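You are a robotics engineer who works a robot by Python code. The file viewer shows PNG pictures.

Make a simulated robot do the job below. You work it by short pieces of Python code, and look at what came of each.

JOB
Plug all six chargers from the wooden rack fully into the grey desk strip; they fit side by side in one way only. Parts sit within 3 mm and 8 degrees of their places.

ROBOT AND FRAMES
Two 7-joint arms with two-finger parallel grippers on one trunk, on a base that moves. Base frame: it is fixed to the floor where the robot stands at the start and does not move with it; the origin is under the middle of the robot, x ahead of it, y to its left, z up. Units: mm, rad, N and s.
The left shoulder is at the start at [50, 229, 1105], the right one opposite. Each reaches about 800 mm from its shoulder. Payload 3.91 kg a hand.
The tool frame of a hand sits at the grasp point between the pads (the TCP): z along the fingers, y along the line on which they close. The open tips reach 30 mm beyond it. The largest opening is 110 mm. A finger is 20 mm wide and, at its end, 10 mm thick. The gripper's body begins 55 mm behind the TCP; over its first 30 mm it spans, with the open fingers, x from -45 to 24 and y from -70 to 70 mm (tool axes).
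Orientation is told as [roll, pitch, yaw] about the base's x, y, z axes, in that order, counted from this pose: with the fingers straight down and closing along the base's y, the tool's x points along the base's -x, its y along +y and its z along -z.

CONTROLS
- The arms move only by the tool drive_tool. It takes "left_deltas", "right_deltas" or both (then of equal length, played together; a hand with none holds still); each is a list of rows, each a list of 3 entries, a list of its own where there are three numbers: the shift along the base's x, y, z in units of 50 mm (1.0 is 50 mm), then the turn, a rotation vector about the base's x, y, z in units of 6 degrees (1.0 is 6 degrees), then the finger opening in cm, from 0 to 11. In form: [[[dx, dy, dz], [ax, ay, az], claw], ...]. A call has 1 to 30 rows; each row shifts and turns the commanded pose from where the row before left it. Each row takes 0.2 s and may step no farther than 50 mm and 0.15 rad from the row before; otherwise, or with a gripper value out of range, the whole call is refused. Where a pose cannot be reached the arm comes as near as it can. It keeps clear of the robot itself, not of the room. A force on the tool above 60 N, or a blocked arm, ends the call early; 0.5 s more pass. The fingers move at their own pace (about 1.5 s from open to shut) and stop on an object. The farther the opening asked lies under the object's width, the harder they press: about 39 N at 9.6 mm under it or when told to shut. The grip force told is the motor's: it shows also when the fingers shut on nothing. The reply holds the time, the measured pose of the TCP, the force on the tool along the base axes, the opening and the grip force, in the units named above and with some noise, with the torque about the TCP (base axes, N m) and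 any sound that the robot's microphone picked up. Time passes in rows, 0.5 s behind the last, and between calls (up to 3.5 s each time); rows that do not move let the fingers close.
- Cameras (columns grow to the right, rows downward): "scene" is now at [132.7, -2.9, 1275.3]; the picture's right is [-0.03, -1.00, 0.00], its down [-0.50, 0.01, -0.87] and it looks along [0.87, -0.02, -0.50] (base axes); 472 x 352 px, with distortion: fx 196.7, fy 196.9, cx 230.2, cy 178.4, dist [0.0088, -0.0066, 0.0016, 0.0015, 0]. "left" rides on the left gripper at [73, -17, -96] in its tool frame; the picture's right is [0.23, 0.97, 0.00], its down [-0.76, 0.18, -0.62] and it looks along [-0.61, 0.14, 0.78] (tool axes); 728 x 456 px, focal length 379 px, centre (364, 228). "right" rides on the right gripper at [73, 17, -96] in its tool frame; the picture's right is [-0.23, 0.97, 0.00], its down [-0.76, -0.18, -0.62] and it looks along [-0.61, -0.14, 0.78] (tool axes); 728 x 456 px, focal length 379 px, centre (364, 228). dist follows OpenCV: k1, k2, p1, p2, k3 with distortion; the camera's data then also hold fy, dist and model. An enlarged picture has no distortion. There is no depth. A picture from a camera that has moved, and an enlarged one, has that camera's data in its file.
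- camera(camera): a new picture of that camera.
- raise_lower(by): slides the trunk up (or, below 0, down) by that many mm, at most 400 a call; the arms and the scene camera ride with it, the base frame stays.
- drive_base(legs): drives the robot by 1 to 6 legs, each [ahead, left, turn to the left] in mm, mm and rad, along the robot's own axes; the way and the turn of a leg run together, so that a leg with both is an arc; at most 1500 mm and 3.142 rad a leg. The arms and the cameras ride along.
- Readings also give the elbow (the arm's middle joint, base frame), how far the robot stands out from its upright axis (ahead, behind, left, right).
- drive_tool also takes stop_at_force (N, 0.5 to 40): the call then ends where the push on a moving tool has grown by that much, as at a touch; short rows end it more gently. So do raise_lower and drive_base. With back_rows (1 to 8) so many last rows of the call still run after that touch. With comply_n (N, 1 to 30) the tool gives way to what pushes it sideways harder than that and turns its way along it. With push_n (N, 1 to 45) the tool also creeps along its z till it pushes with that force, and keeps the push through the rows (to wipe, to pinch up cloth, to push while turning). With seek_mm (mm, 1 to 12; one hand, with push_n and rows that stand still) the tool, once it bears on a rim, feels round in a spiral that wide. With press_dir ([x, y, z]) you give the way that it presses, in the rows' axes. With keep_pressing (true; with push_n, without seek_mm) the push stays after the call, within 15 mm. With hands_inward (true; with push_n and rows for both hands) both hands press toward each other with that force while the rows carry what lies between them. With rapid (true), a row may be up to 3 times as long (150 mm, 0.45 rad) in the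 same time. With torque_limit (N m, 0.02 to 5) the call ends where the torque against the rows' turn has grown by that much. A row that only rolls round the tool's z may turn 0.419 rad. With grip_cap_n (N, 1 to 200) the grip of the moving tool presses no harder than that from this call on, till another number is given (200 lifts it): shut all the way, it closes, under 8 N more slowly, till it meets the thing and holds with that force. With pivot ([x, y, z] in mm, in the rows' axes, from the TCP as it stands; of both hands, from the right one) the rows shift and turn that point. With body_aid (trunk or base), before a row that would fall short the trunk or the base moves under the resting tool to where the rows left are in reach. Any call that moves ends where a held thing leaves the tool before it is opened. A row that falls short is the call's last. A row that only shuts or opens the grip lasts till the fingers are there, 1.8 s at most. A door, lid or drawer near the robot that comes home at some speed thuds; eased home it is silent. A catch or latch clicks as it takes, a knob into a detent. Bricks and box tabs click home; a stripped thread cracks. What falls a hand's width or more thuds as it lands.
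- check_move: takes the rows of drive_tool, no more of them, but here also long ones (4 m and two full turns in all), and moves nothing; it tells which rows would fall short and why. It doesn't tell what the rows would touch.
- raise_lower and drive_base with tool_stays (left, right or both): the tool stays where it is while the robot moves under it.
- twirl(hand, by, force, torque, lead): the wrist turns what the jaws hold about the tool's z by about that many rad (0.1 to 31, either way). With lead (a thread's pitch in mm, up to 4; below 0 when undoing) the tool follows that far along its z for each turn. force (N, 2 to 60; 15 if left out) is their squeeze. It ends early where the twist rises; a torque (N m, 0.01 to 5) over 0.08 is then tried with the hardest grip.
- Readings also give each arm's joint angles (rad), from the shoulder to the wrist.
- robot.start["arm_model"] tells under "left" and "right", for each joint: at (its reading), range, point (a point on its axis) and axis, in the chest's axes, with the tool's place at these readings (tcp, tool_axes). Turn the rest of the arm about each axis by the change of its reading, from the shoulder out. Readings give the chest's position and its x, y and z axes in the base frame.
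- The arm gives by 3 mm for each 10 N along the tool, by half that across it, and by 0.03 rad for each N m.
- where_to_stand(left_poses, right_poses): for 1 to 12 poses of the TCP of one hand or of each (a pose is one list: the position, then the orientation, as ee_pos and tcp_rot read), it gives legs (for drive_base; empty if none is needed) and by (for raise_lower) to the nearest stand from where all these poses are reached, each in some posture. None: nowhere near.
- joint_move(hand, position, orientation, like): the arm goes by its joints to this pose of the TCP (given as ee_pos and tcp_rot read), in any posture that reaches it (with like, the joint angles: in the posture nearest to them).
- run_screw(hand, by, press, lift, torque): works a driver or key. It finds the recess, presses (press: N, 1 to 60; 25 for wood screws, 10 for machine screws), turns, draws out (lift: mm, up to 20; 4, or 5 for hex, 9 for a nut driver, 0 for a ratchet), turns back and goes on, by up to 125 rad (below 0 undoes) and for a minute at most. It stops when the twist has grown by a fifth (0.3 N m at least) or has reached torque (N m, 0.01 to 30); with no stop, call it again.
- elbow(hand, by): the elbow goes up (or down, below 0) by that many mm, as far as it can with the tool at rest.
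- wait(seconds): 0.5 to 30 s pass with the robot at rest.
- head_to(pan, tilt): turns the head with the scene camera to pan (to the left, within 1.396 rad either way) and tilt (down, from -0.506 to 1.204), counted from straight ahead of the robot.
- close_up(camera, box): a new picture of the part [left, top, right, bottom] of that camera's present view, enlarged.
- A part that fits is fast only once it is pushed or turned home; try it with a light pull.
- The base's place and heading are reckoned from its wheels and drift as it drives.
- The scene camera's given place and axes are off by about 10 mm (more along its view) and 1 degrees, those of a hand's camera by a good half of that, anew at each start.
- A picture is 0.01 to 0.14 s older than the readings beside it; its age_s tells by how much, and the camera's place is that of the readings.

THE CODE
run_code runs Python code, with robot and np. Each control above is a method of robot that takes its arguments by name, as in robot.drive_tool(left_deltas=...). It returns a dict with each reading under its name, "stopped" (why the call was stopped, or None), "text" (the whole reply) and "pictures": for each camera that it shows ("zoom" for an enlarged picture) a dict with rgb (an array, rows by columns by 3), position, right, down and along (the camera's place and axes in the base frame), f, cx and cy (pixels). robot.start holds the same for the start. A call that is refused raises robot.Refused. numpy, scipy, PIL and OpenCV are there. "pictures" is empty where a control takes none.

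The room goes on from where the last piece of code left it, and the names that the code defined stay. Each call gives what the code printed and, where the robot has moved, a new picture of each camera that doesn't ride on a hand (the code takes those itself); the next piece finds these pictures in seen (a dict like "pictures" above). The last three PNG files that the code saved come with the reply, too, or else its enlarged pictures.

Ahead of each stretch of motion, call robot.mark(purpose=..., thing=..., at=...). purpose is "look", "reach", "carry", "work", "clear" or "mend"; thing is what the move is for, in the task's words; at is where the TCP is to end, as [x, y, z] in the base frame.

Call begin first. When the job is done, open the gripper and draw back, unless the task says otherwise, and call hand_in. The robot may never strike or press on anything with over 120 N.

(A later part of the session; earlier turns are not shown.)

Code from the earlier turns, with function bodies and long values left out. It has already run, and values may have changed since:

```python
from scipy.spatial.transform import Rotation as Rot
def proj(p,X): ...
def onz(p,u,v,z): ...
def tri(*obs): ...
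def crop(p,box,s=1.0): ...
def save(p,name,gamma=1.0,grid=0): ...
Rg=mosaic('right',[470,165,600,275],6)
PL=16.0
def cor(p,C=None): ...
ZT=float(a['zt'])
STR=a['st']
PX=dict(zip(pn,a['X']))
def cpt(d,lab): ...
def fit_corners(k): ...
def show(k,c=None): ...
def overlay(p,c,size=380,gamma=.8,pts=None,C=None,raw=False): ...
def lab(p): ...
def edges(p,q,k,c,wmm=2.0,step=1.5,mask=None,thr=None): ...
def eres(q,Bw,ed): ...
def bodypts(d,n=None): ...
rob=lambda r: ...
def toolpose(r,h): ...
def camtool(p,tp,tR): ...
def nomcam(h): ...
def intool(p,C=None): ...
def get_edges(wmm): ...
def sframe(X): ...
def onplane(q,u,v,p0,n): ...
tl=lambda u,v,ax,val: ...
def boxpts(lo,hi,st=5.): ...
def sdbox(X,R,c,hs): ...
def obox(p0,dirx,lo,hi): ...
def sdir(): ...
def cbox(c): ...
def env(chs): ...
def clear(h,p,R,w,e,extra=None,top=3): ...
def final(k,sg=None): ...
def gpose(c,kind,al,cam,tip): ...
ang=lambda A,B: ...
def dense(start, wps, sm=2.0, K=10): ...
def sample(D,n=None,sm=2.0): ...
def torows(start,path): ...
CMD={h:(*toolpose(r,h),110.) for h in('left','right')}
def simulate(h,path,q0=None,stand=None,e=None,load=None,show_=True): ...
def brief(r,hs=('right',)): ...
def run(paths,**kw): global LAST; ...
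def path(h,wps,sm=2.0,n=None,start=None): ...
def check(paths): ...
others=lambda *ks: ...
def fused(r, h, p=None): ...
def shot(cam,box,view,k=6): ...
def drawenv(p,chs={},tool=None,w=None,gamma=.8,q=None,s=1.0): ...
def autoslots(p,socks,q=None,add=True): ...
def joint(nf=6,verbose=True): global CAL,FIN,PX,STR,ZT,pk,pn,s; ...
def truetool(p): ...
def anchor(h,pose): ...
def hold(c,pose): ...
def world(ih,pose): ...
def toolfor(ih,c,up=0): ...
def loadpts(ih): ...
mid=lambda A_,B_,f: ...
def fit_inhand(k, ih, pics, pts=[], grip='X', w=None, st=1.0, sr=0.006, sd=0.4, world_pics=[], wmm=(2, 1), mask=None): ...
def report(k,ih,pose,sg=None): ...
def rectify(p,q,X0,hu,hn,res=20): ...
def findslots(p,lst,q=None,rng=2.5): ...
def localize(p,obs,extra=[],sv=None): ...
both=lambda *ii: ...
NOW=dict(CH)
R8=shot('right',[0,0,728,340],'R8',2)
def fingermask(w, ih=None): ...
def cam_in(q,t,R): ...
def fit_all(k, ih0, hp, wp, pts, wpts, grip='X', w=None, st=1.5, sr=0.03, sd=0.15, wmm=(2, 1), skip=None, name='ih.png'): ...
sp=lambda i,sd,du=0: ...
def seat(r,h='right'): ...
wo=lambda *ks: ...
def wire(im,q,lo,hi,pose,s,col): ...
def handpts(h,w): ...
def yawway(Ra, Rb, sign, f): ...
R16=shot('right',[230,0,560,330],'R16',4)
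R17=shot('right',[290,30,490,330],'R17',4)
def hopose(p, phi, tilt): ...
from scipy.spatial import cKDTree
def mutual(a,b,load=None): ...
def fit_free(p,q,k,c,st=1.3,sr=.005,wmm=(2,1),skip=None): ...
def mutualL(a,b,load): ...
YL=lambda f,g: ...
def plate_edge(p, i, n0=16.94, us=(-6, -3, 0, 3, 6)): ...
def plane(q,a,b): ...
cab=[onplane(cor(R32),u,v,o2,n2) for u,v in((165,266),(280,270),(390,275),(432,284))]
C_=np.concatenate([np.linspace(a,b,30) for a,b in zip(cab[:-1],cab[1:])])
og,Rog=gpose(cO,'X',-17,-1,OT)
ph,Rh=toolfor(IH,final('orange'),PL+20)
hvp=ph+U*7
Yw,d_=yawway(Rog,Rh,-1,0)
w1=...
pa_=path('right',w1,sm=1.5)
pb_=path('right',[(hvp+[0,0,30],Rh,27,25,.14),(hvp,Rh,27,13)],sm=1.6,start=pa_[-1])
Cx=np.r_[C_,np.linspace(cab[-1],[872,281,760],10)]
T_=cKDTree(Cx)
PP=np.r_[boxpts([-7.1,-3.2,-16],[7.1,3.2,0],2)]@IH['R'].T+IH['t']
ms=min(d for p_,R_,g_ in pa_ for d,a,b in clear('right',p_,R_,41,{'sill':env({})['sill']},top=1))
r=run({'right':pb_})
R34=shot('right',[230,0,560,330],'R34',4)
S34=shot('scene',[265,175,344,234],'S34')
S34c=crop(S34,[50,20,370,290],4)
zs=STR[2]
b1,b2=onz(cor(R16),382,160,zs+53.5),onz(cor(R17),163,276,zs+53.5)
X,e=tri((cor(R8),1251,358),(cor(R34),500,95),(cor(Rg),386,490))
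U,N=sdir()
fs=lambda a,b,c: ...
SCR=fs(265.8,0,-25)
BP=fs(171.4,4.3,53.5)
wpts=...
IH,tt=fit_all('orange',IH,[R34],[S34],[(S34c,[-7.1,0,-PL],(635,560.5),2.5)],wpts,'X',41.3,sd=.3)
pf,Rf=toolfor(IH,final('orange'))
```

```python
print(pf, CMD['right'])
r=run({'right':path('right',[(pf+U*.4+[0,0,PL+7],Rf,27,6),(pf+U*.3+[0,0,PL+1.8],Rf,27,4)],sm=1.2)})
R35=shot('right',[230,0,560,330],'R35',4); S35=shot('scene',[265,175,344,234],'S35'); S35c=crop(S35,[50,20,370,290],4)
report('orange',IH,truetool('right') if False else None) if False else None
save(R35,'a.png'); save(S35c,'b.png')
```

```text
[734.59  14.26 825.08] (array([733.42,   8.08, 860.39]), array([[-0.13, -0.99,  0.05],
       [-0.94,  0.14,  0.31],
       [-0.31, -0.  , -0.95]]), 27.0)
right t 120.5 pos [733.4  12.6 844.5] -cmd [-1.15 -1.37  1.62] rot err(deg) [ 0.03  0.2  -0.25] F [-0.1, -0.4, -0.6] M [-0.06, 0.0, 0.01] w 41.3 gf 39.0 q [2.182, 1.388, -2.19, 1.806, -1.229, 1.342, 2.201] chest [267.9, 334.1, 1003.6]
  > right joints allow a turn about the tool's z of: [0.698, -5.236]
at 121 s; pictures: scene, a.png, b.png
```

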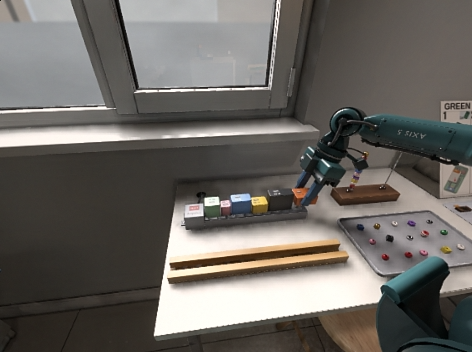

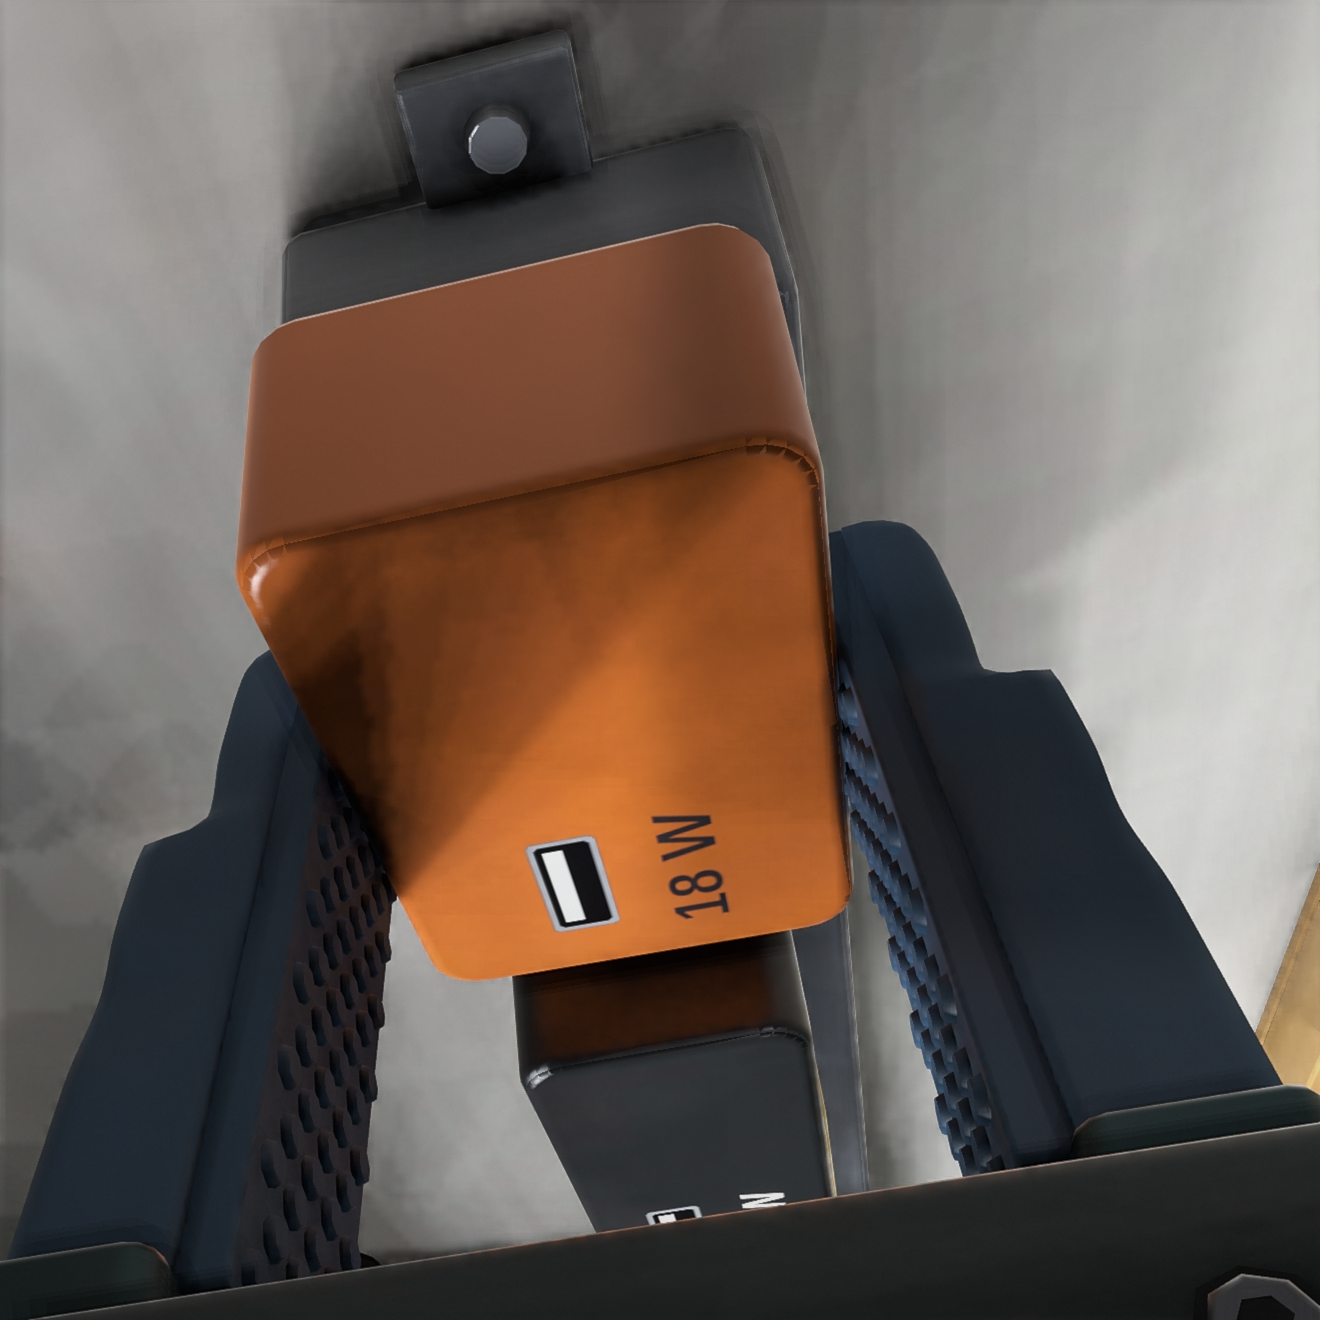

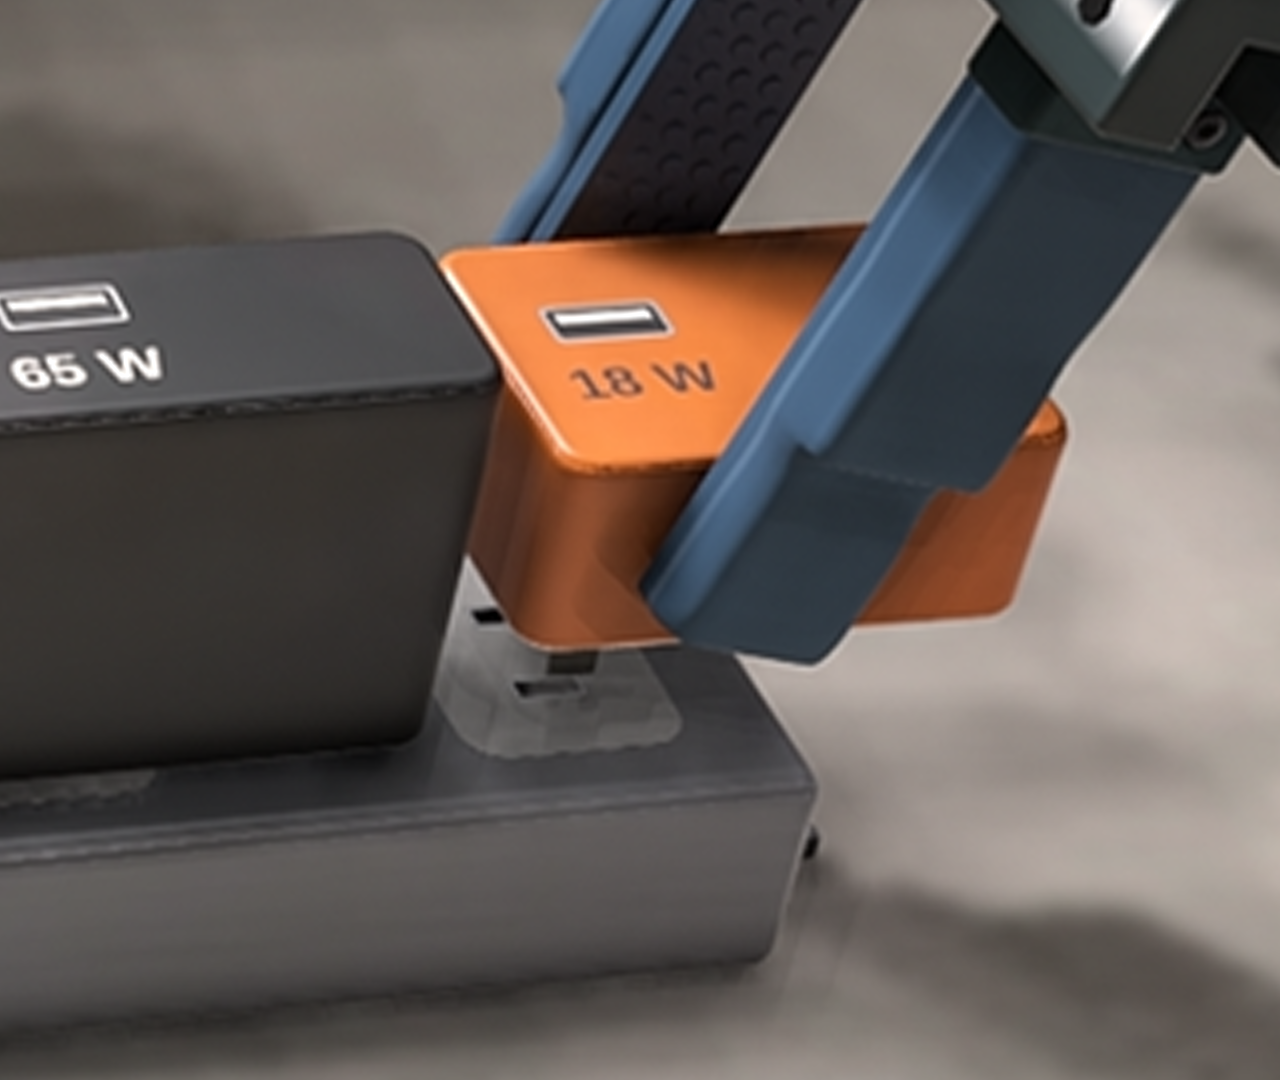

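```python
print(SCR,BP,sp(5,1),sp(5,-1))
for X in (SCR,BP): print(proj(cor(R35),X))
for X in (sp(5,1),sp(5,-1)): print(proj(cor(S35c),X))
c=world(IH,truetool(R35))
for s in (-7.1,7.1): print(s,proj(cor(S35c),c['R']@np.array([s,0,-PL])+c['t']))
report('orange',IH,truetool(R35))
Z=crop(S35,[150,150,220,210],16)
save(Z,'a.png')
```

```text
[732.06  -3.27 765.05] [749.56  89.59 843.55] [742.82  27.44 790.05] [730.25  29.22 790.05]
[500.01 142.88]
[ 680.55 1228.61]
[501.77 611.17]
[544.8  683.08]
-7.1 [566.34 668.31]
7.1 [518.22 588.31]
orange tip offset along/across/up [ 1.69 -0.17  2.91] turn (deg, about along/across/up) [-0.18  0.04 -0.3 ]
at 121 s; pictures: a.png
```

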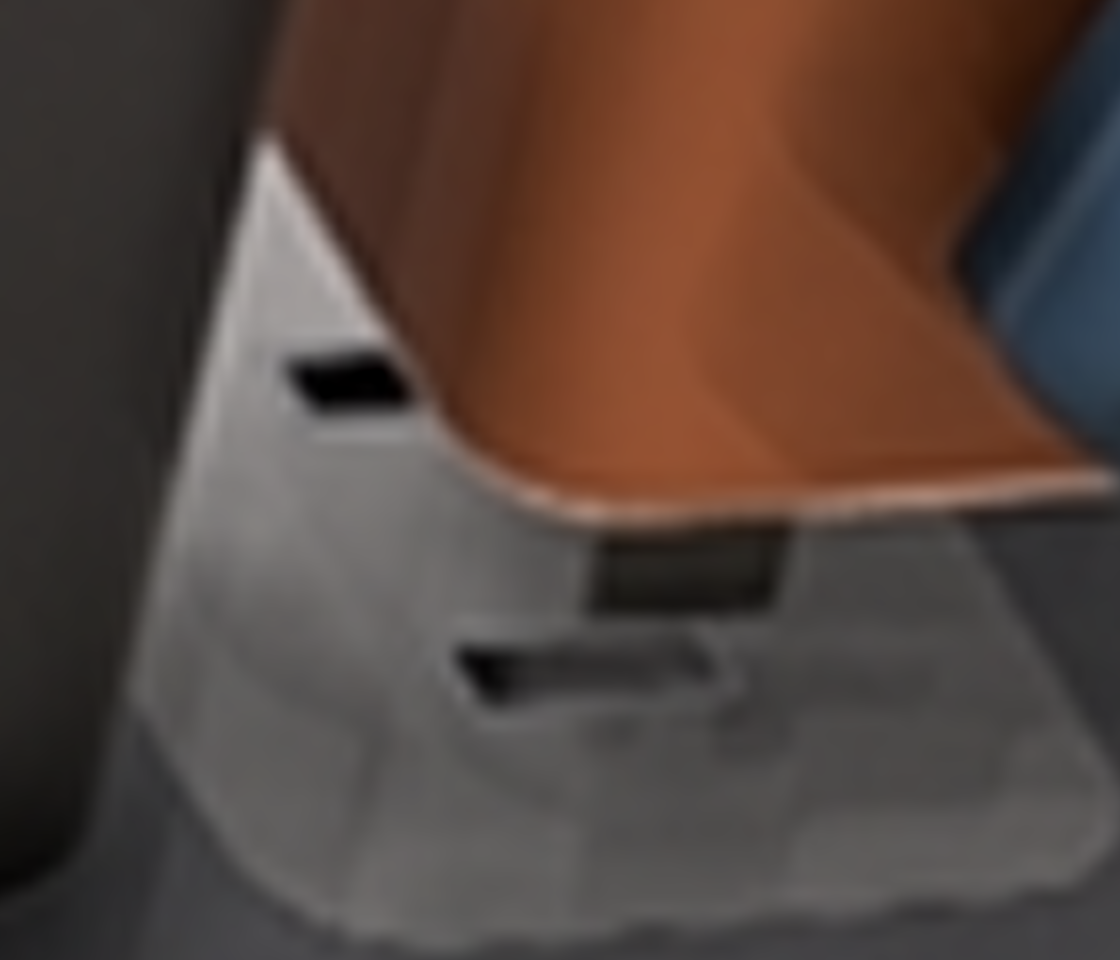

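```python
wpts=[(S35c,sp(5,-1),(548,688),1.5),(S35c,sp(5,1),(504,614.5),3),(R35,SCR,(498,145),2.)]
IH1,tt=fit_all('orange',IH,[R35],[S35],[(S35c,[-7.1,0,-PL],(570,673.5),(2,4))],wpts,'X',41.3,st=.1,sr=.003,sd=.02)
report('orange',IH1,tt)
print(tt[0]-CMD['right'][0])
p1,R1=toolfor(IH1,final('orange')); print(p1-pf, np.degrees(Rot.from_matrix(R1@Rf.T).as_rotvec()))
print(proj(cor(R35),BP))
```

```text
in hand: turn [ 0.02 -0.09 -0.01] shift [ 0.04  0.   -0.01] d [ 41.04 -44.92  13.81  26.65] cost 13.5 sd [0.12 0.13 0.1  0.06 0.06 0.08]
 V ['R35', 'S35'] [[ 0.02  0.01  0.02  0.09 -0.19  0.16]
 [ 0.04 -0.02 -0.   -0.15 -0.13 -0.21]]
 pts [[-0.8, 1.9]]  world [[-0.4, -0.5], [0.5, 1.1], [0.5, -0.4]]
orange tip offset along/across/up [ 1.69 -0.32  2.64] turn (deg, about along/across/up) [-0.19  0.11 -0.3 ]
[-0.41 -1.35  0.84]
[0.03 0.09 0.02] [-0.09  0.04 -0.  ]
[ 679.8  1230.91]
at 121 s; pictures: ih.png
```

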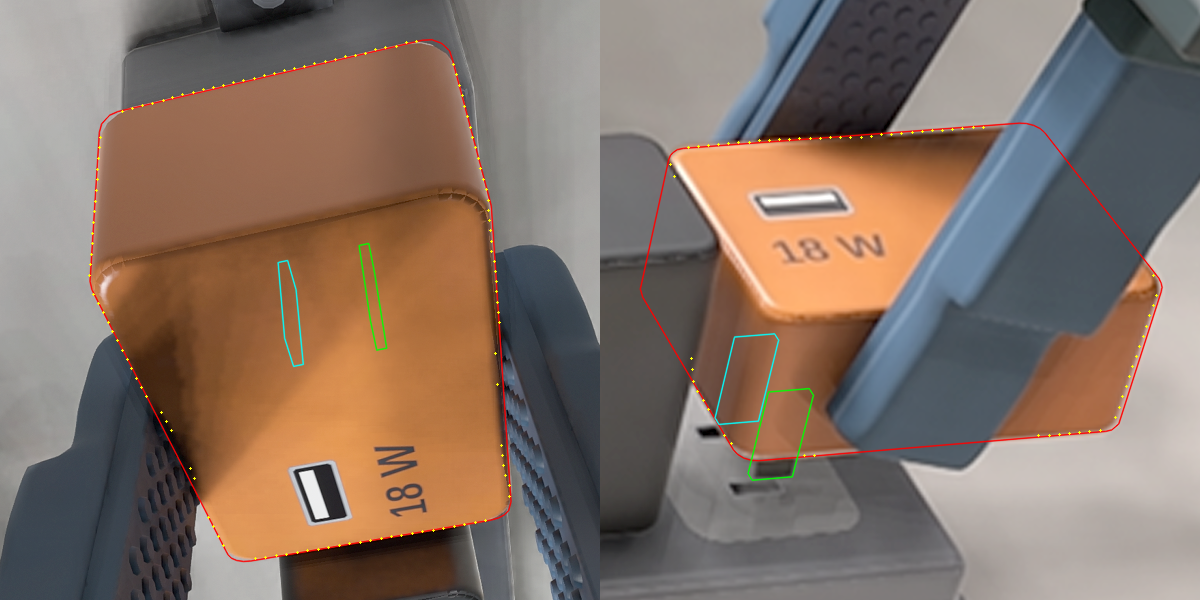

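```python
IH=IH1; pf,Rf=p1,R1
anchor('right',tt)
robot.mark(purpose='work',thing='push the orange charger into the sixth socket',at=pf.tolist())
r=run({'right':[(pf+[0,0,z],Rf,27.) for z in(17.8,17.2,15.5,13,9.5,6,2,-2)]},stop_at_force=20); seat(r)
S36=shot('scene',[265,175,344,234],'S36'); save(crop(S36,[50,20,370,290],3),'a.png')
```

```text
anchor [-0.41 -1.35  0.84] [ 0.05  0.21 -0.3 ]
right t 122.4 pos [734.2  14.6 831.7] -cmd [-0.42  0.25  8.6 ] rot err(deg) [ 0.19 -0.13  0.12] F [-5.1, -3.6, 14.0] M [0.14, 0.21, 0.02] w 41.3 gf 39.2 q [2.142, 1.382, -2.196, 1.801, -1.236, 1.299, 2.182] chest [266.4, 334.7, 1003.7]
  > right joints allow a turn about the tool's z of: [0.698, -5.061]
from seat along/across/up [-0.18 -0.45  6.6 ] turn [0.1  0.21 0.12] force [ 4.28 -4.54 14.  ]
at 122 s; pictures: scene, a.png
```

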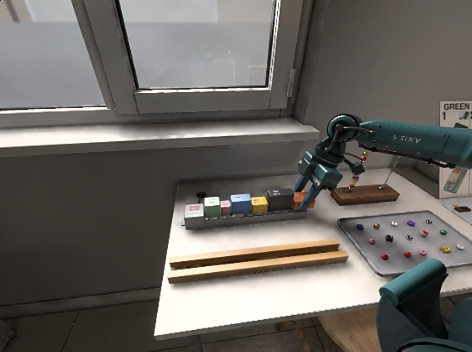

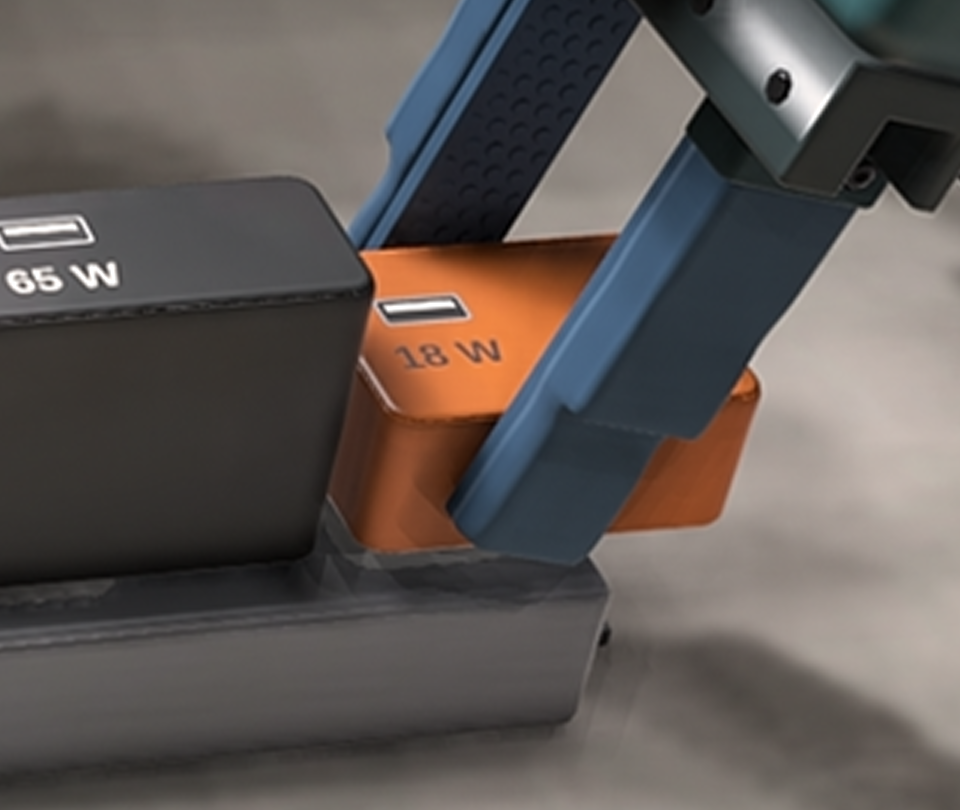

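```python
p0,R0_,_=CMD['right']; print(p0-pf)
r=run({'right':[(p0+np.array([0,0,-11.])*f,Rf,27.) for f in(.3,.6,.85,1)]},stop_at_force=20); seat(r)
print(r['text'][-600:])
S37=shot('scene',[265,175,344,234],'S37'); save(crop(S37,[50,20,370,290],3),'a.png')
```

```text
[ 0.  0. -2.]
right t 123.5 pos [735.   13.8 826.3] -cmd [ 0.38 -0.55 14.2 ] rot err(deg) [ 0.22 -0.35  0.11] F [-7.9, -3.5, 23.9] M [0.07, 0.2, 0.08] w 41.2 gf 39.6 q [2.128, 1.384, -2.196, 1.801, -1.241, 1.283, 2.176] chest [264.4, 335.7, 1004.0]
  > right joints allow a turn about the tool's z of: [0.698, -5.061]
  > heard: snap
from seat along/across/up [0.5  0.45 1.2 ] turn [0.32 0.26 0.11] force [ 4.57 -7.33 23.9 ]
9, 1.436]
right_wrist_force: [-7.9, -3.5, 23.9]
right_torque: [0.07, 0.2, 0.08]
right_grip_width: 41.2
right_grasp_force: 39.6
right_joint angles: [2.128, 1.384, -2.196, 1.801, -1.241, 1.283, 2.176]
right_elbow: [456.2, -176.2, 1032.2]
right joints allow a turn about the tool's z of: [0.698, -5.061]
trunk travel left (down, up): [-225.0, 278.0]
robot x, y, heading: [268.8, 335.8, 0.139]
stands out: [474.0, 295.0, 546.0, 591.0]
chest position: [264.4, 335.7, 1004.0]
chest axes: [[0.9908, 0.1357, 0.0025], [-0.1357, 0.9908, -0.0014], [-0.0026, 0.001, 1.0]]
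head pan, tilt: [-0.4, 0.62]
heard: snap
at 123 s; pictures: scene, a.png
```

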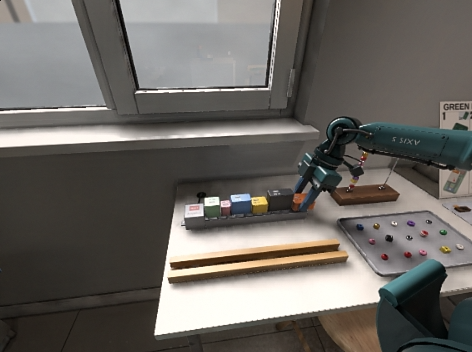

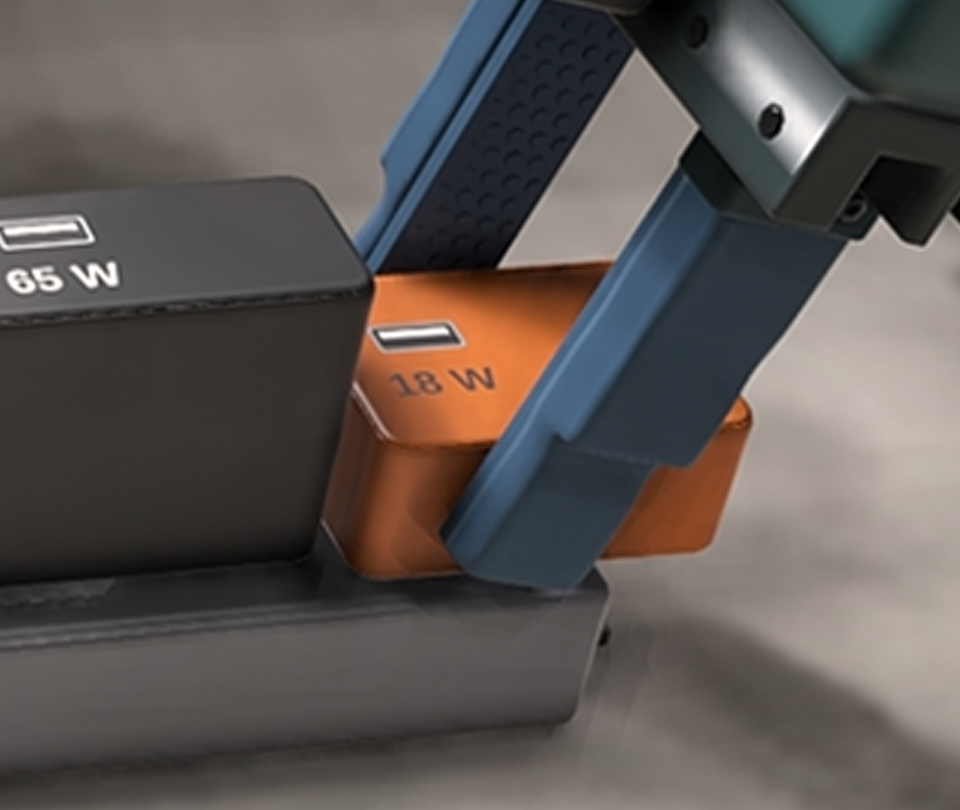

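```python
R37=shot('right',[230,0,560,330],'R37',4)
S37c=crop(S37,[50,20,370,290],4)
wpts=[(R37,SCR,tuple(proj(cor(R37),SCR)),50.)]
NOW['orange']=final('orange')
save(drawenv(S37c,NOW),'a.png'); save(drawenv(R37,NOW),'b.png')
```

```text
at 123 s; pictures: a.png, b.png
```

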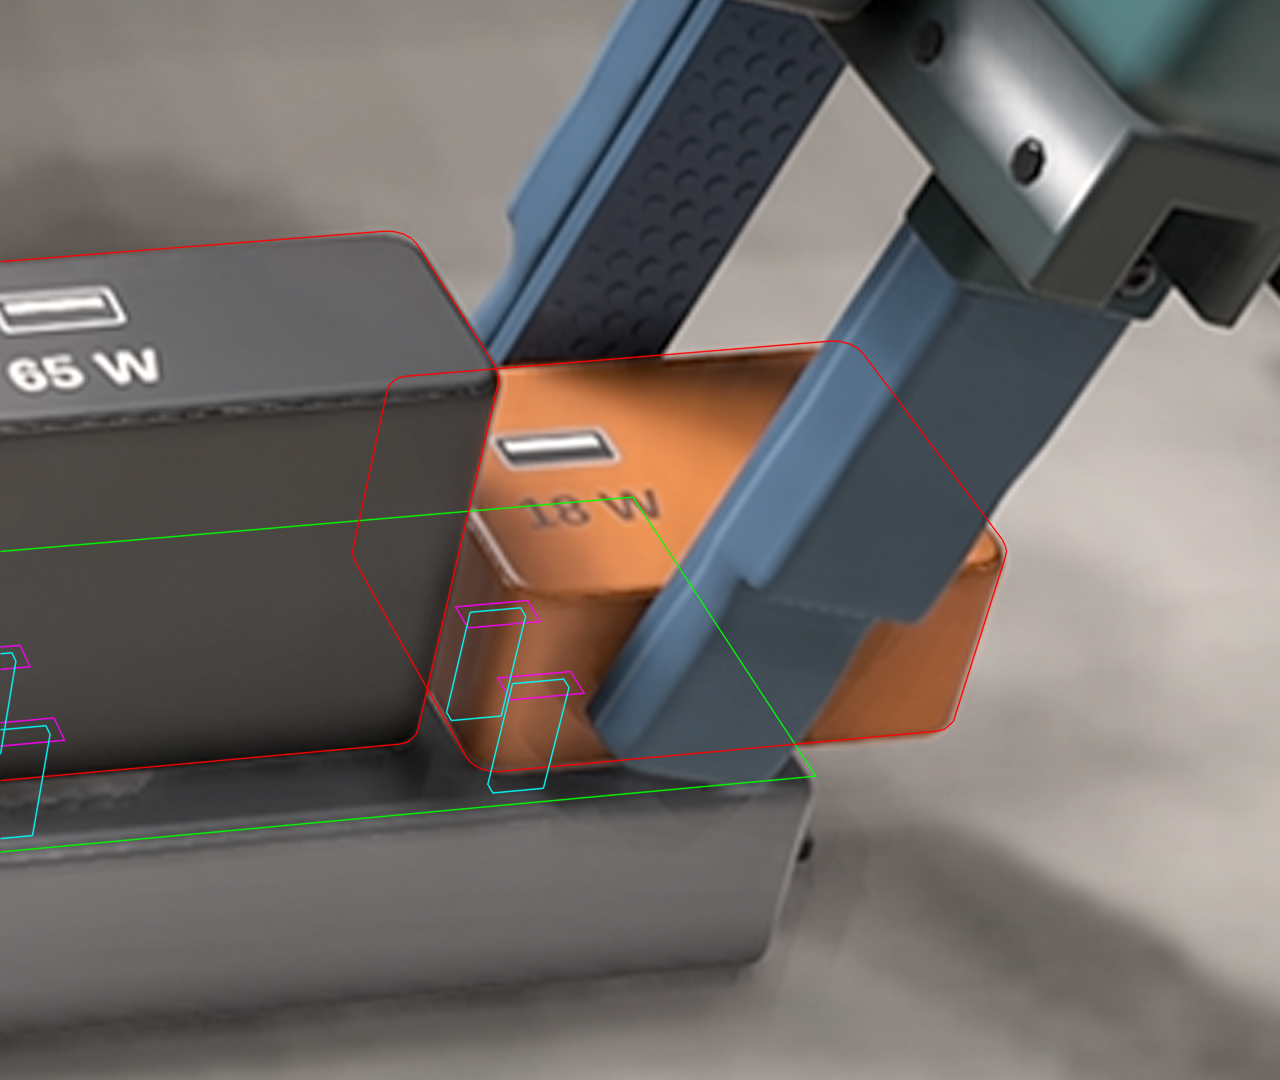

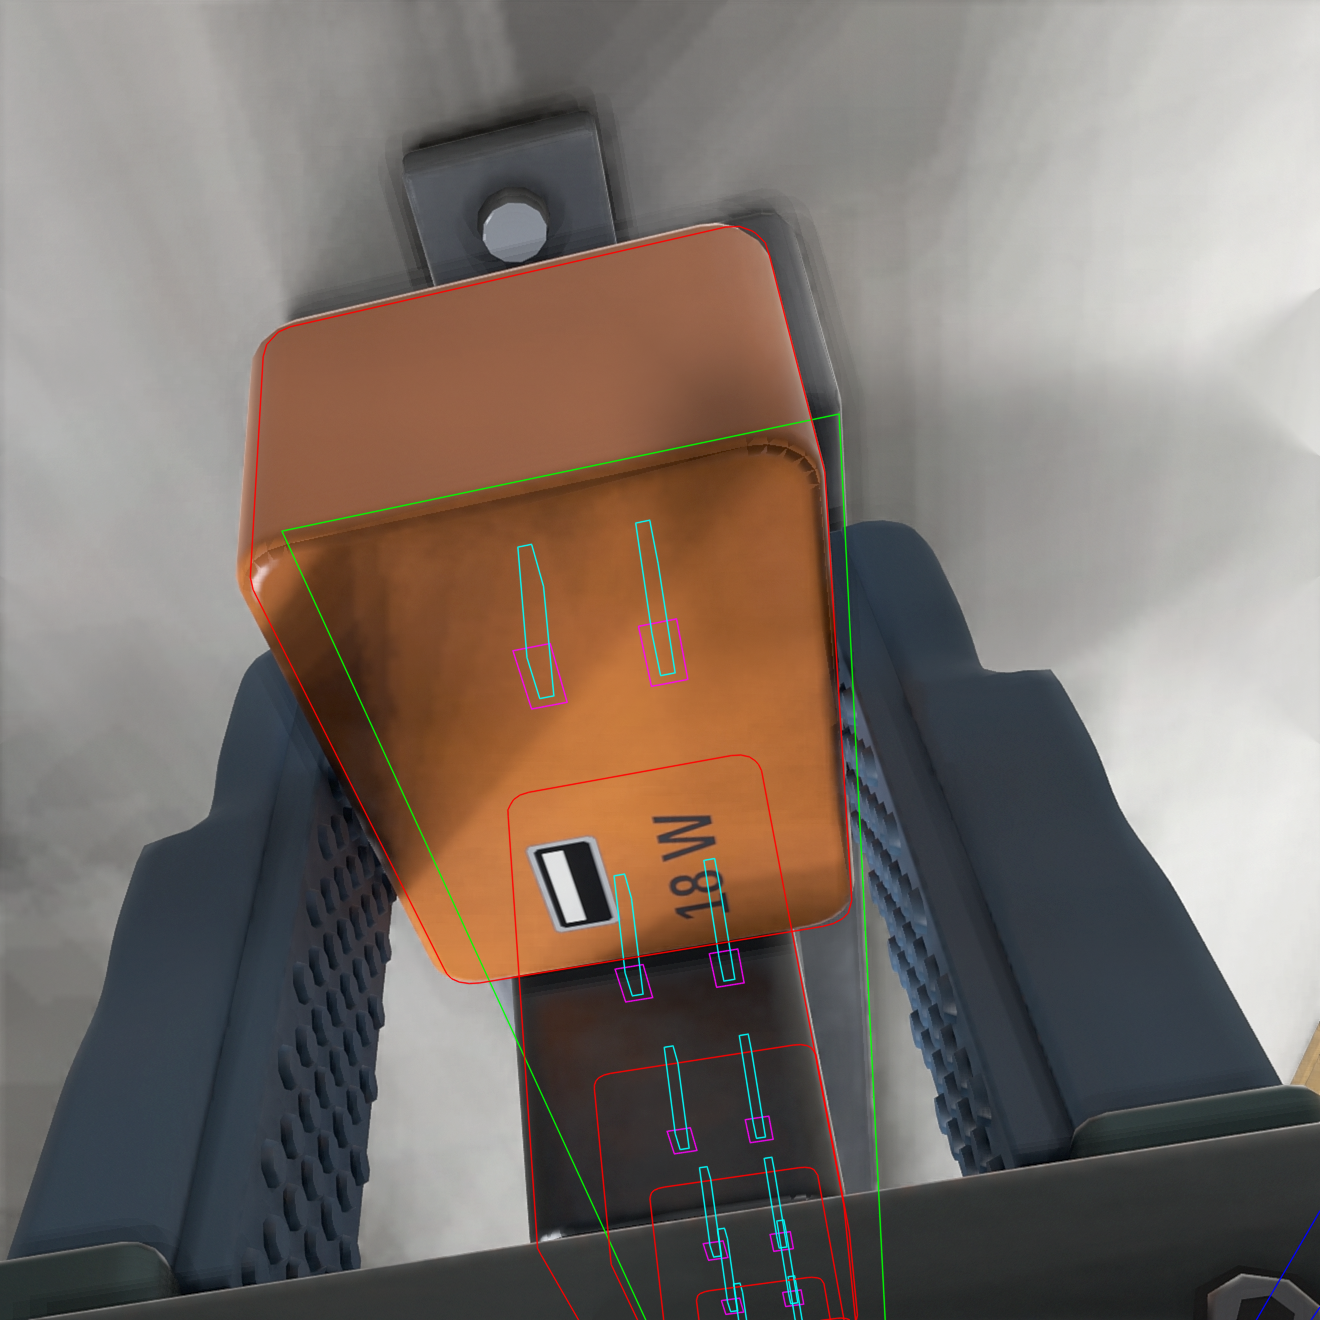

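```python
p0,R0_,_=CMD['right']
rel=[((p0+pf)/2,Rf,27.),(pf-[0,0,1],Rf,27.),(pf-[0,0,1],Rf,56.)]
pend=np.array([630.,10,935])
ret=path('right',[(pf+[0,0,30],Rf,56,15),(pf+[-5,0,75],Rf,56,30),(pend,Rf,56,40)],start=rel[-1])
print(len(ret)); print(np.array([p[0] for p in ret]))
try:
    E=env(NOW)
    print(list(E))
    simulate('right',rel[-1:]+ret,e=E)
except Exception as ex: print('err',ex)
check({'right':rel+ret})
```

```text
8
[[734.62  14.35 828.25]
 [734.62  14.35 839.65]
 [733.69  14.35 859.33]
 [727.99  14.2  884.63]
 [705.92  13.31 906.53]
 [669.08  11.71 921.31]
 [640.42  10.46 931.35]
 [630.    10.   935.  ]]
['table', 'strip', 'head', 'rack', 'sill', 'wall', 'wood', 'tower', 'rod', 'tray', 'beads', 'poster', 'black', 'green', 'yellow', 'pink', 'blue', 'orange']
right 9 rows; ik err 0.3 margin 0.26 q [ 2.43  1.67 -2.    2.12 -1.19  1.75  2.4 ] [(3.4, 0, 'finger', 'strip'), (7.3, 0, 'finger', 'orange'), (18.2, 3, 'finger', 'black'), (31.7, 0, 'finger', 'table'), (42.4, 0, 'cam', 'tower')]
every row is in reach
at 123 s; pictures: scene
```

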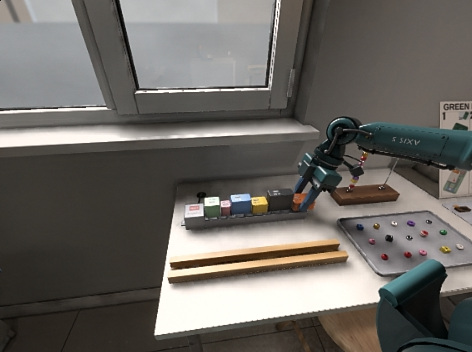

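```python
robot.mark(purpose='clear',thing='the orange charger, plugged in',at=pend.tolist())
r=run({'right':rel+ret})
Sx=shot('scene',[160,165,340,260],'Sx')
save(Sx,'a.png'); save(drawenv(Sx,NOW),'b.png')
Rx=robot.camera(camera='right')['pictures']['right']
from PIL import Image
Image.fromarray(Rx['rgb']).save('c.png')
```

```text
right t 126.2 pos [629.8   9.3 936.8] -cmd [-0.2 -0.7  1.8] rot err(deg) [ 0.24 -0.57  0.04] F [-0.3, -0.2, 0.7] M [0.02, -0.03, 0.01] w 56.1 gf 0.0 q [2.351, 1.665, -1.899, 2.114, -1.173, 1.754, 2.407] chest [267.7, 335.8, 1003.6]
  > right joints allow a turn about the tool's z of: [0.524, -5.411]
at 126 s; pictures: scene, a.png, b.png, c.png
```

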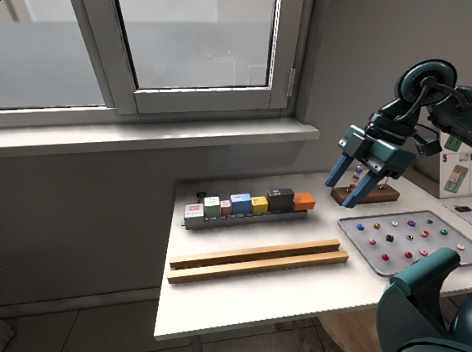

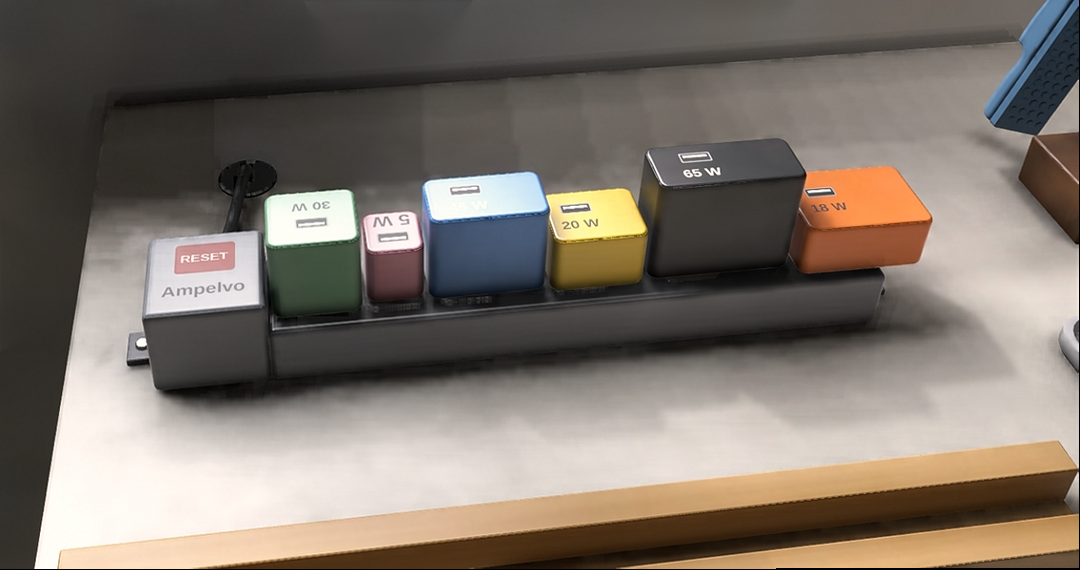

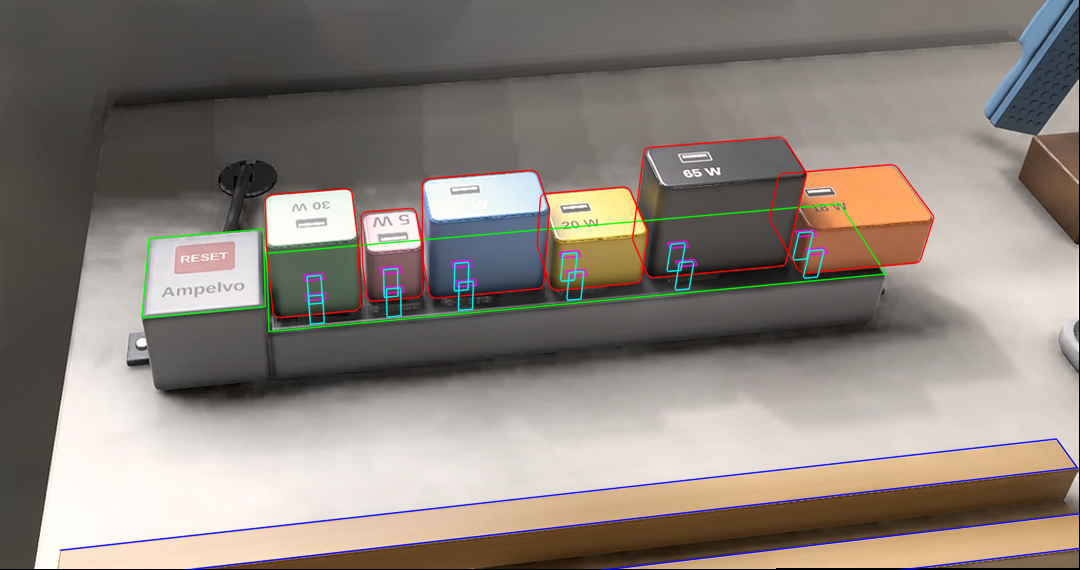

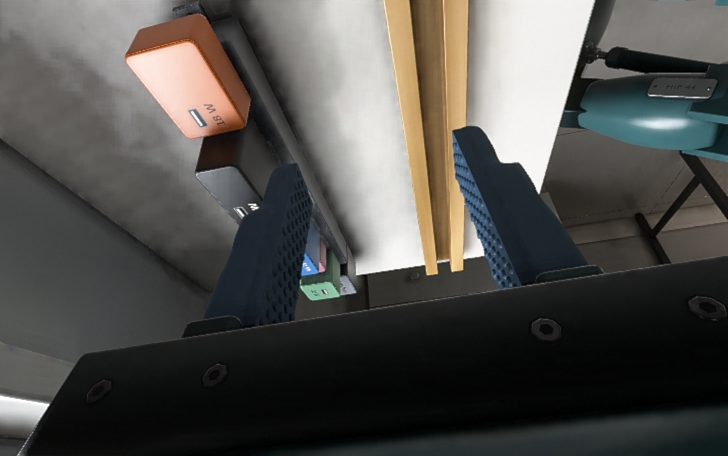

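```python
A=shot('scene',[190,180,269,239],'FA'); B=shot('scene',[245,175,324,234],'FB')
save(drawenv(A,NOW,s=2.4),'a.png'); save(drawenv(B,NOW,s=2.4),'b.png')
C_=shot('scene',[315,130,472,290],'FC'); save(C_,'c.png')
```

```text
at 126 s; pictures: a.png, b.png, c.png
```

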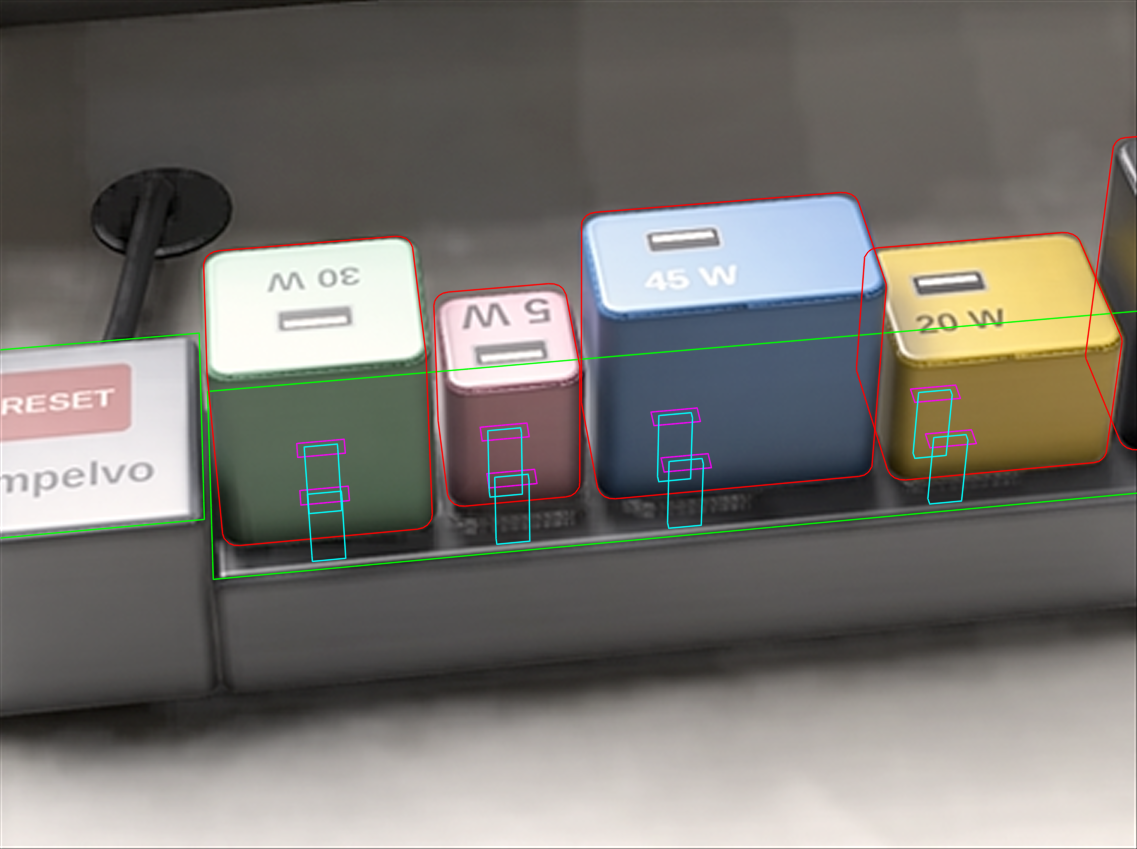

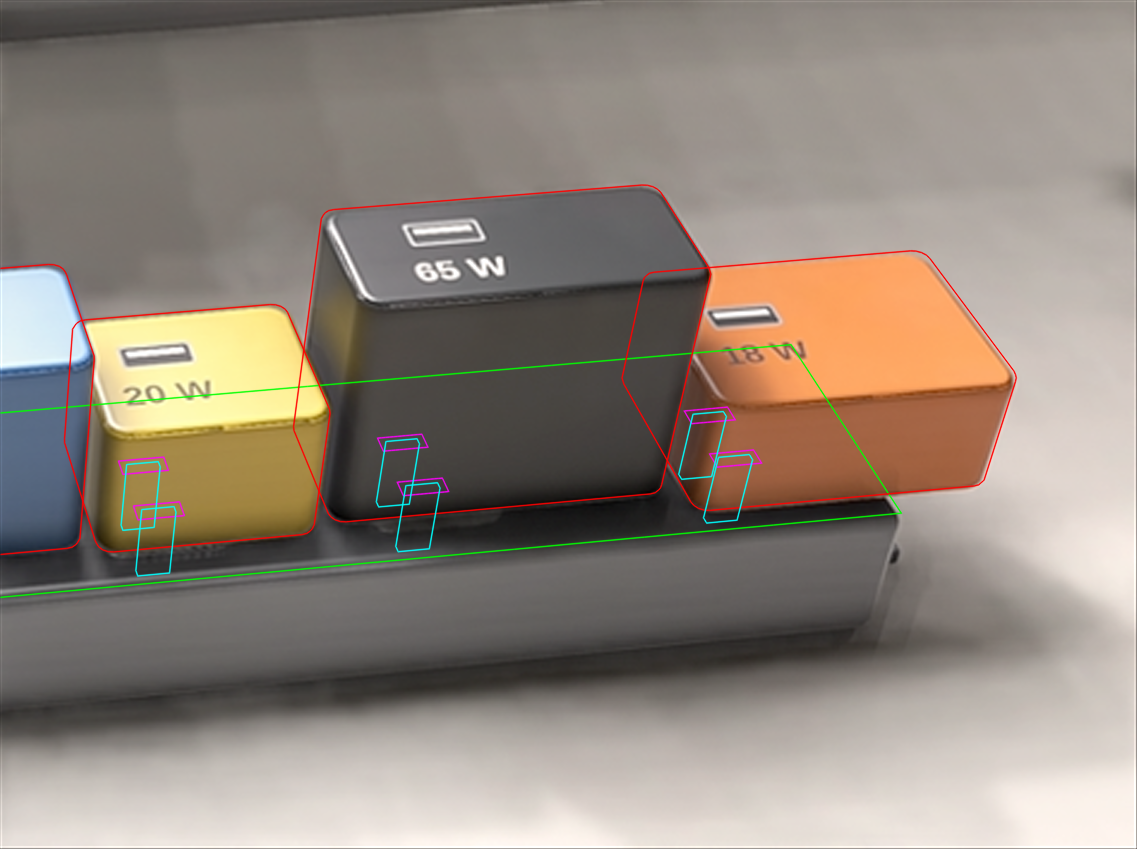

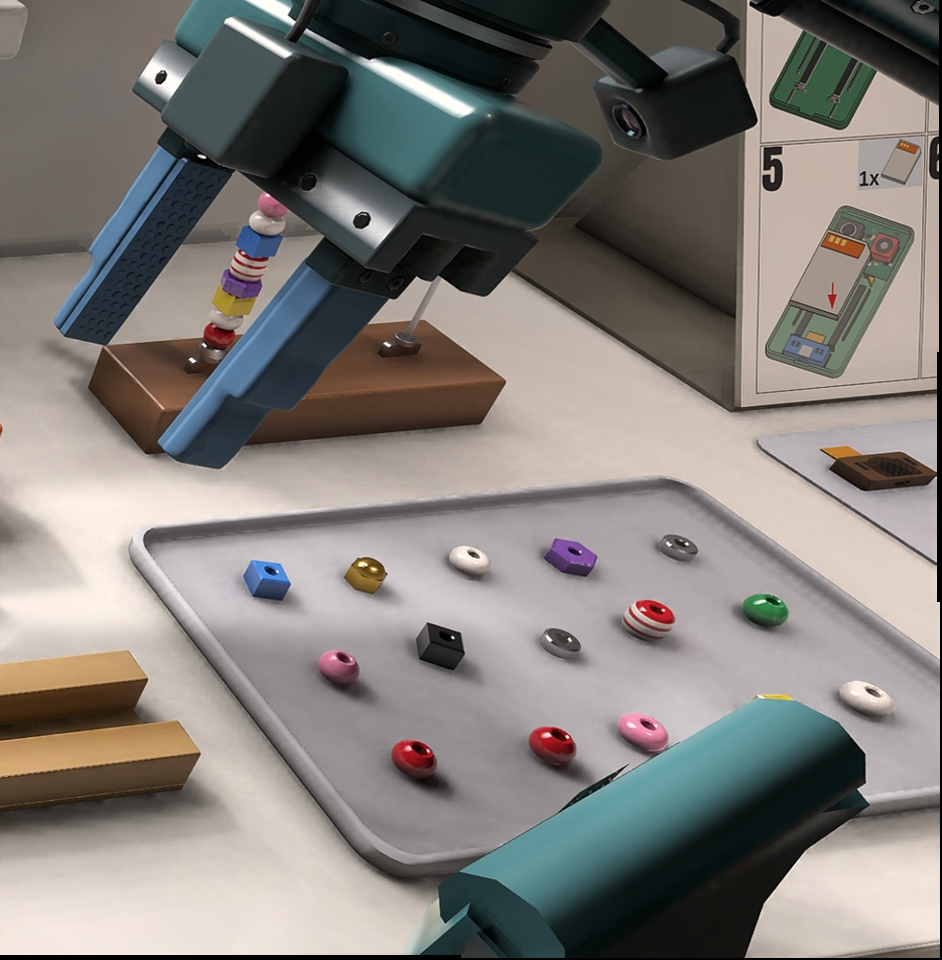

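Request:
hand_in()

```text
Handed in.
```

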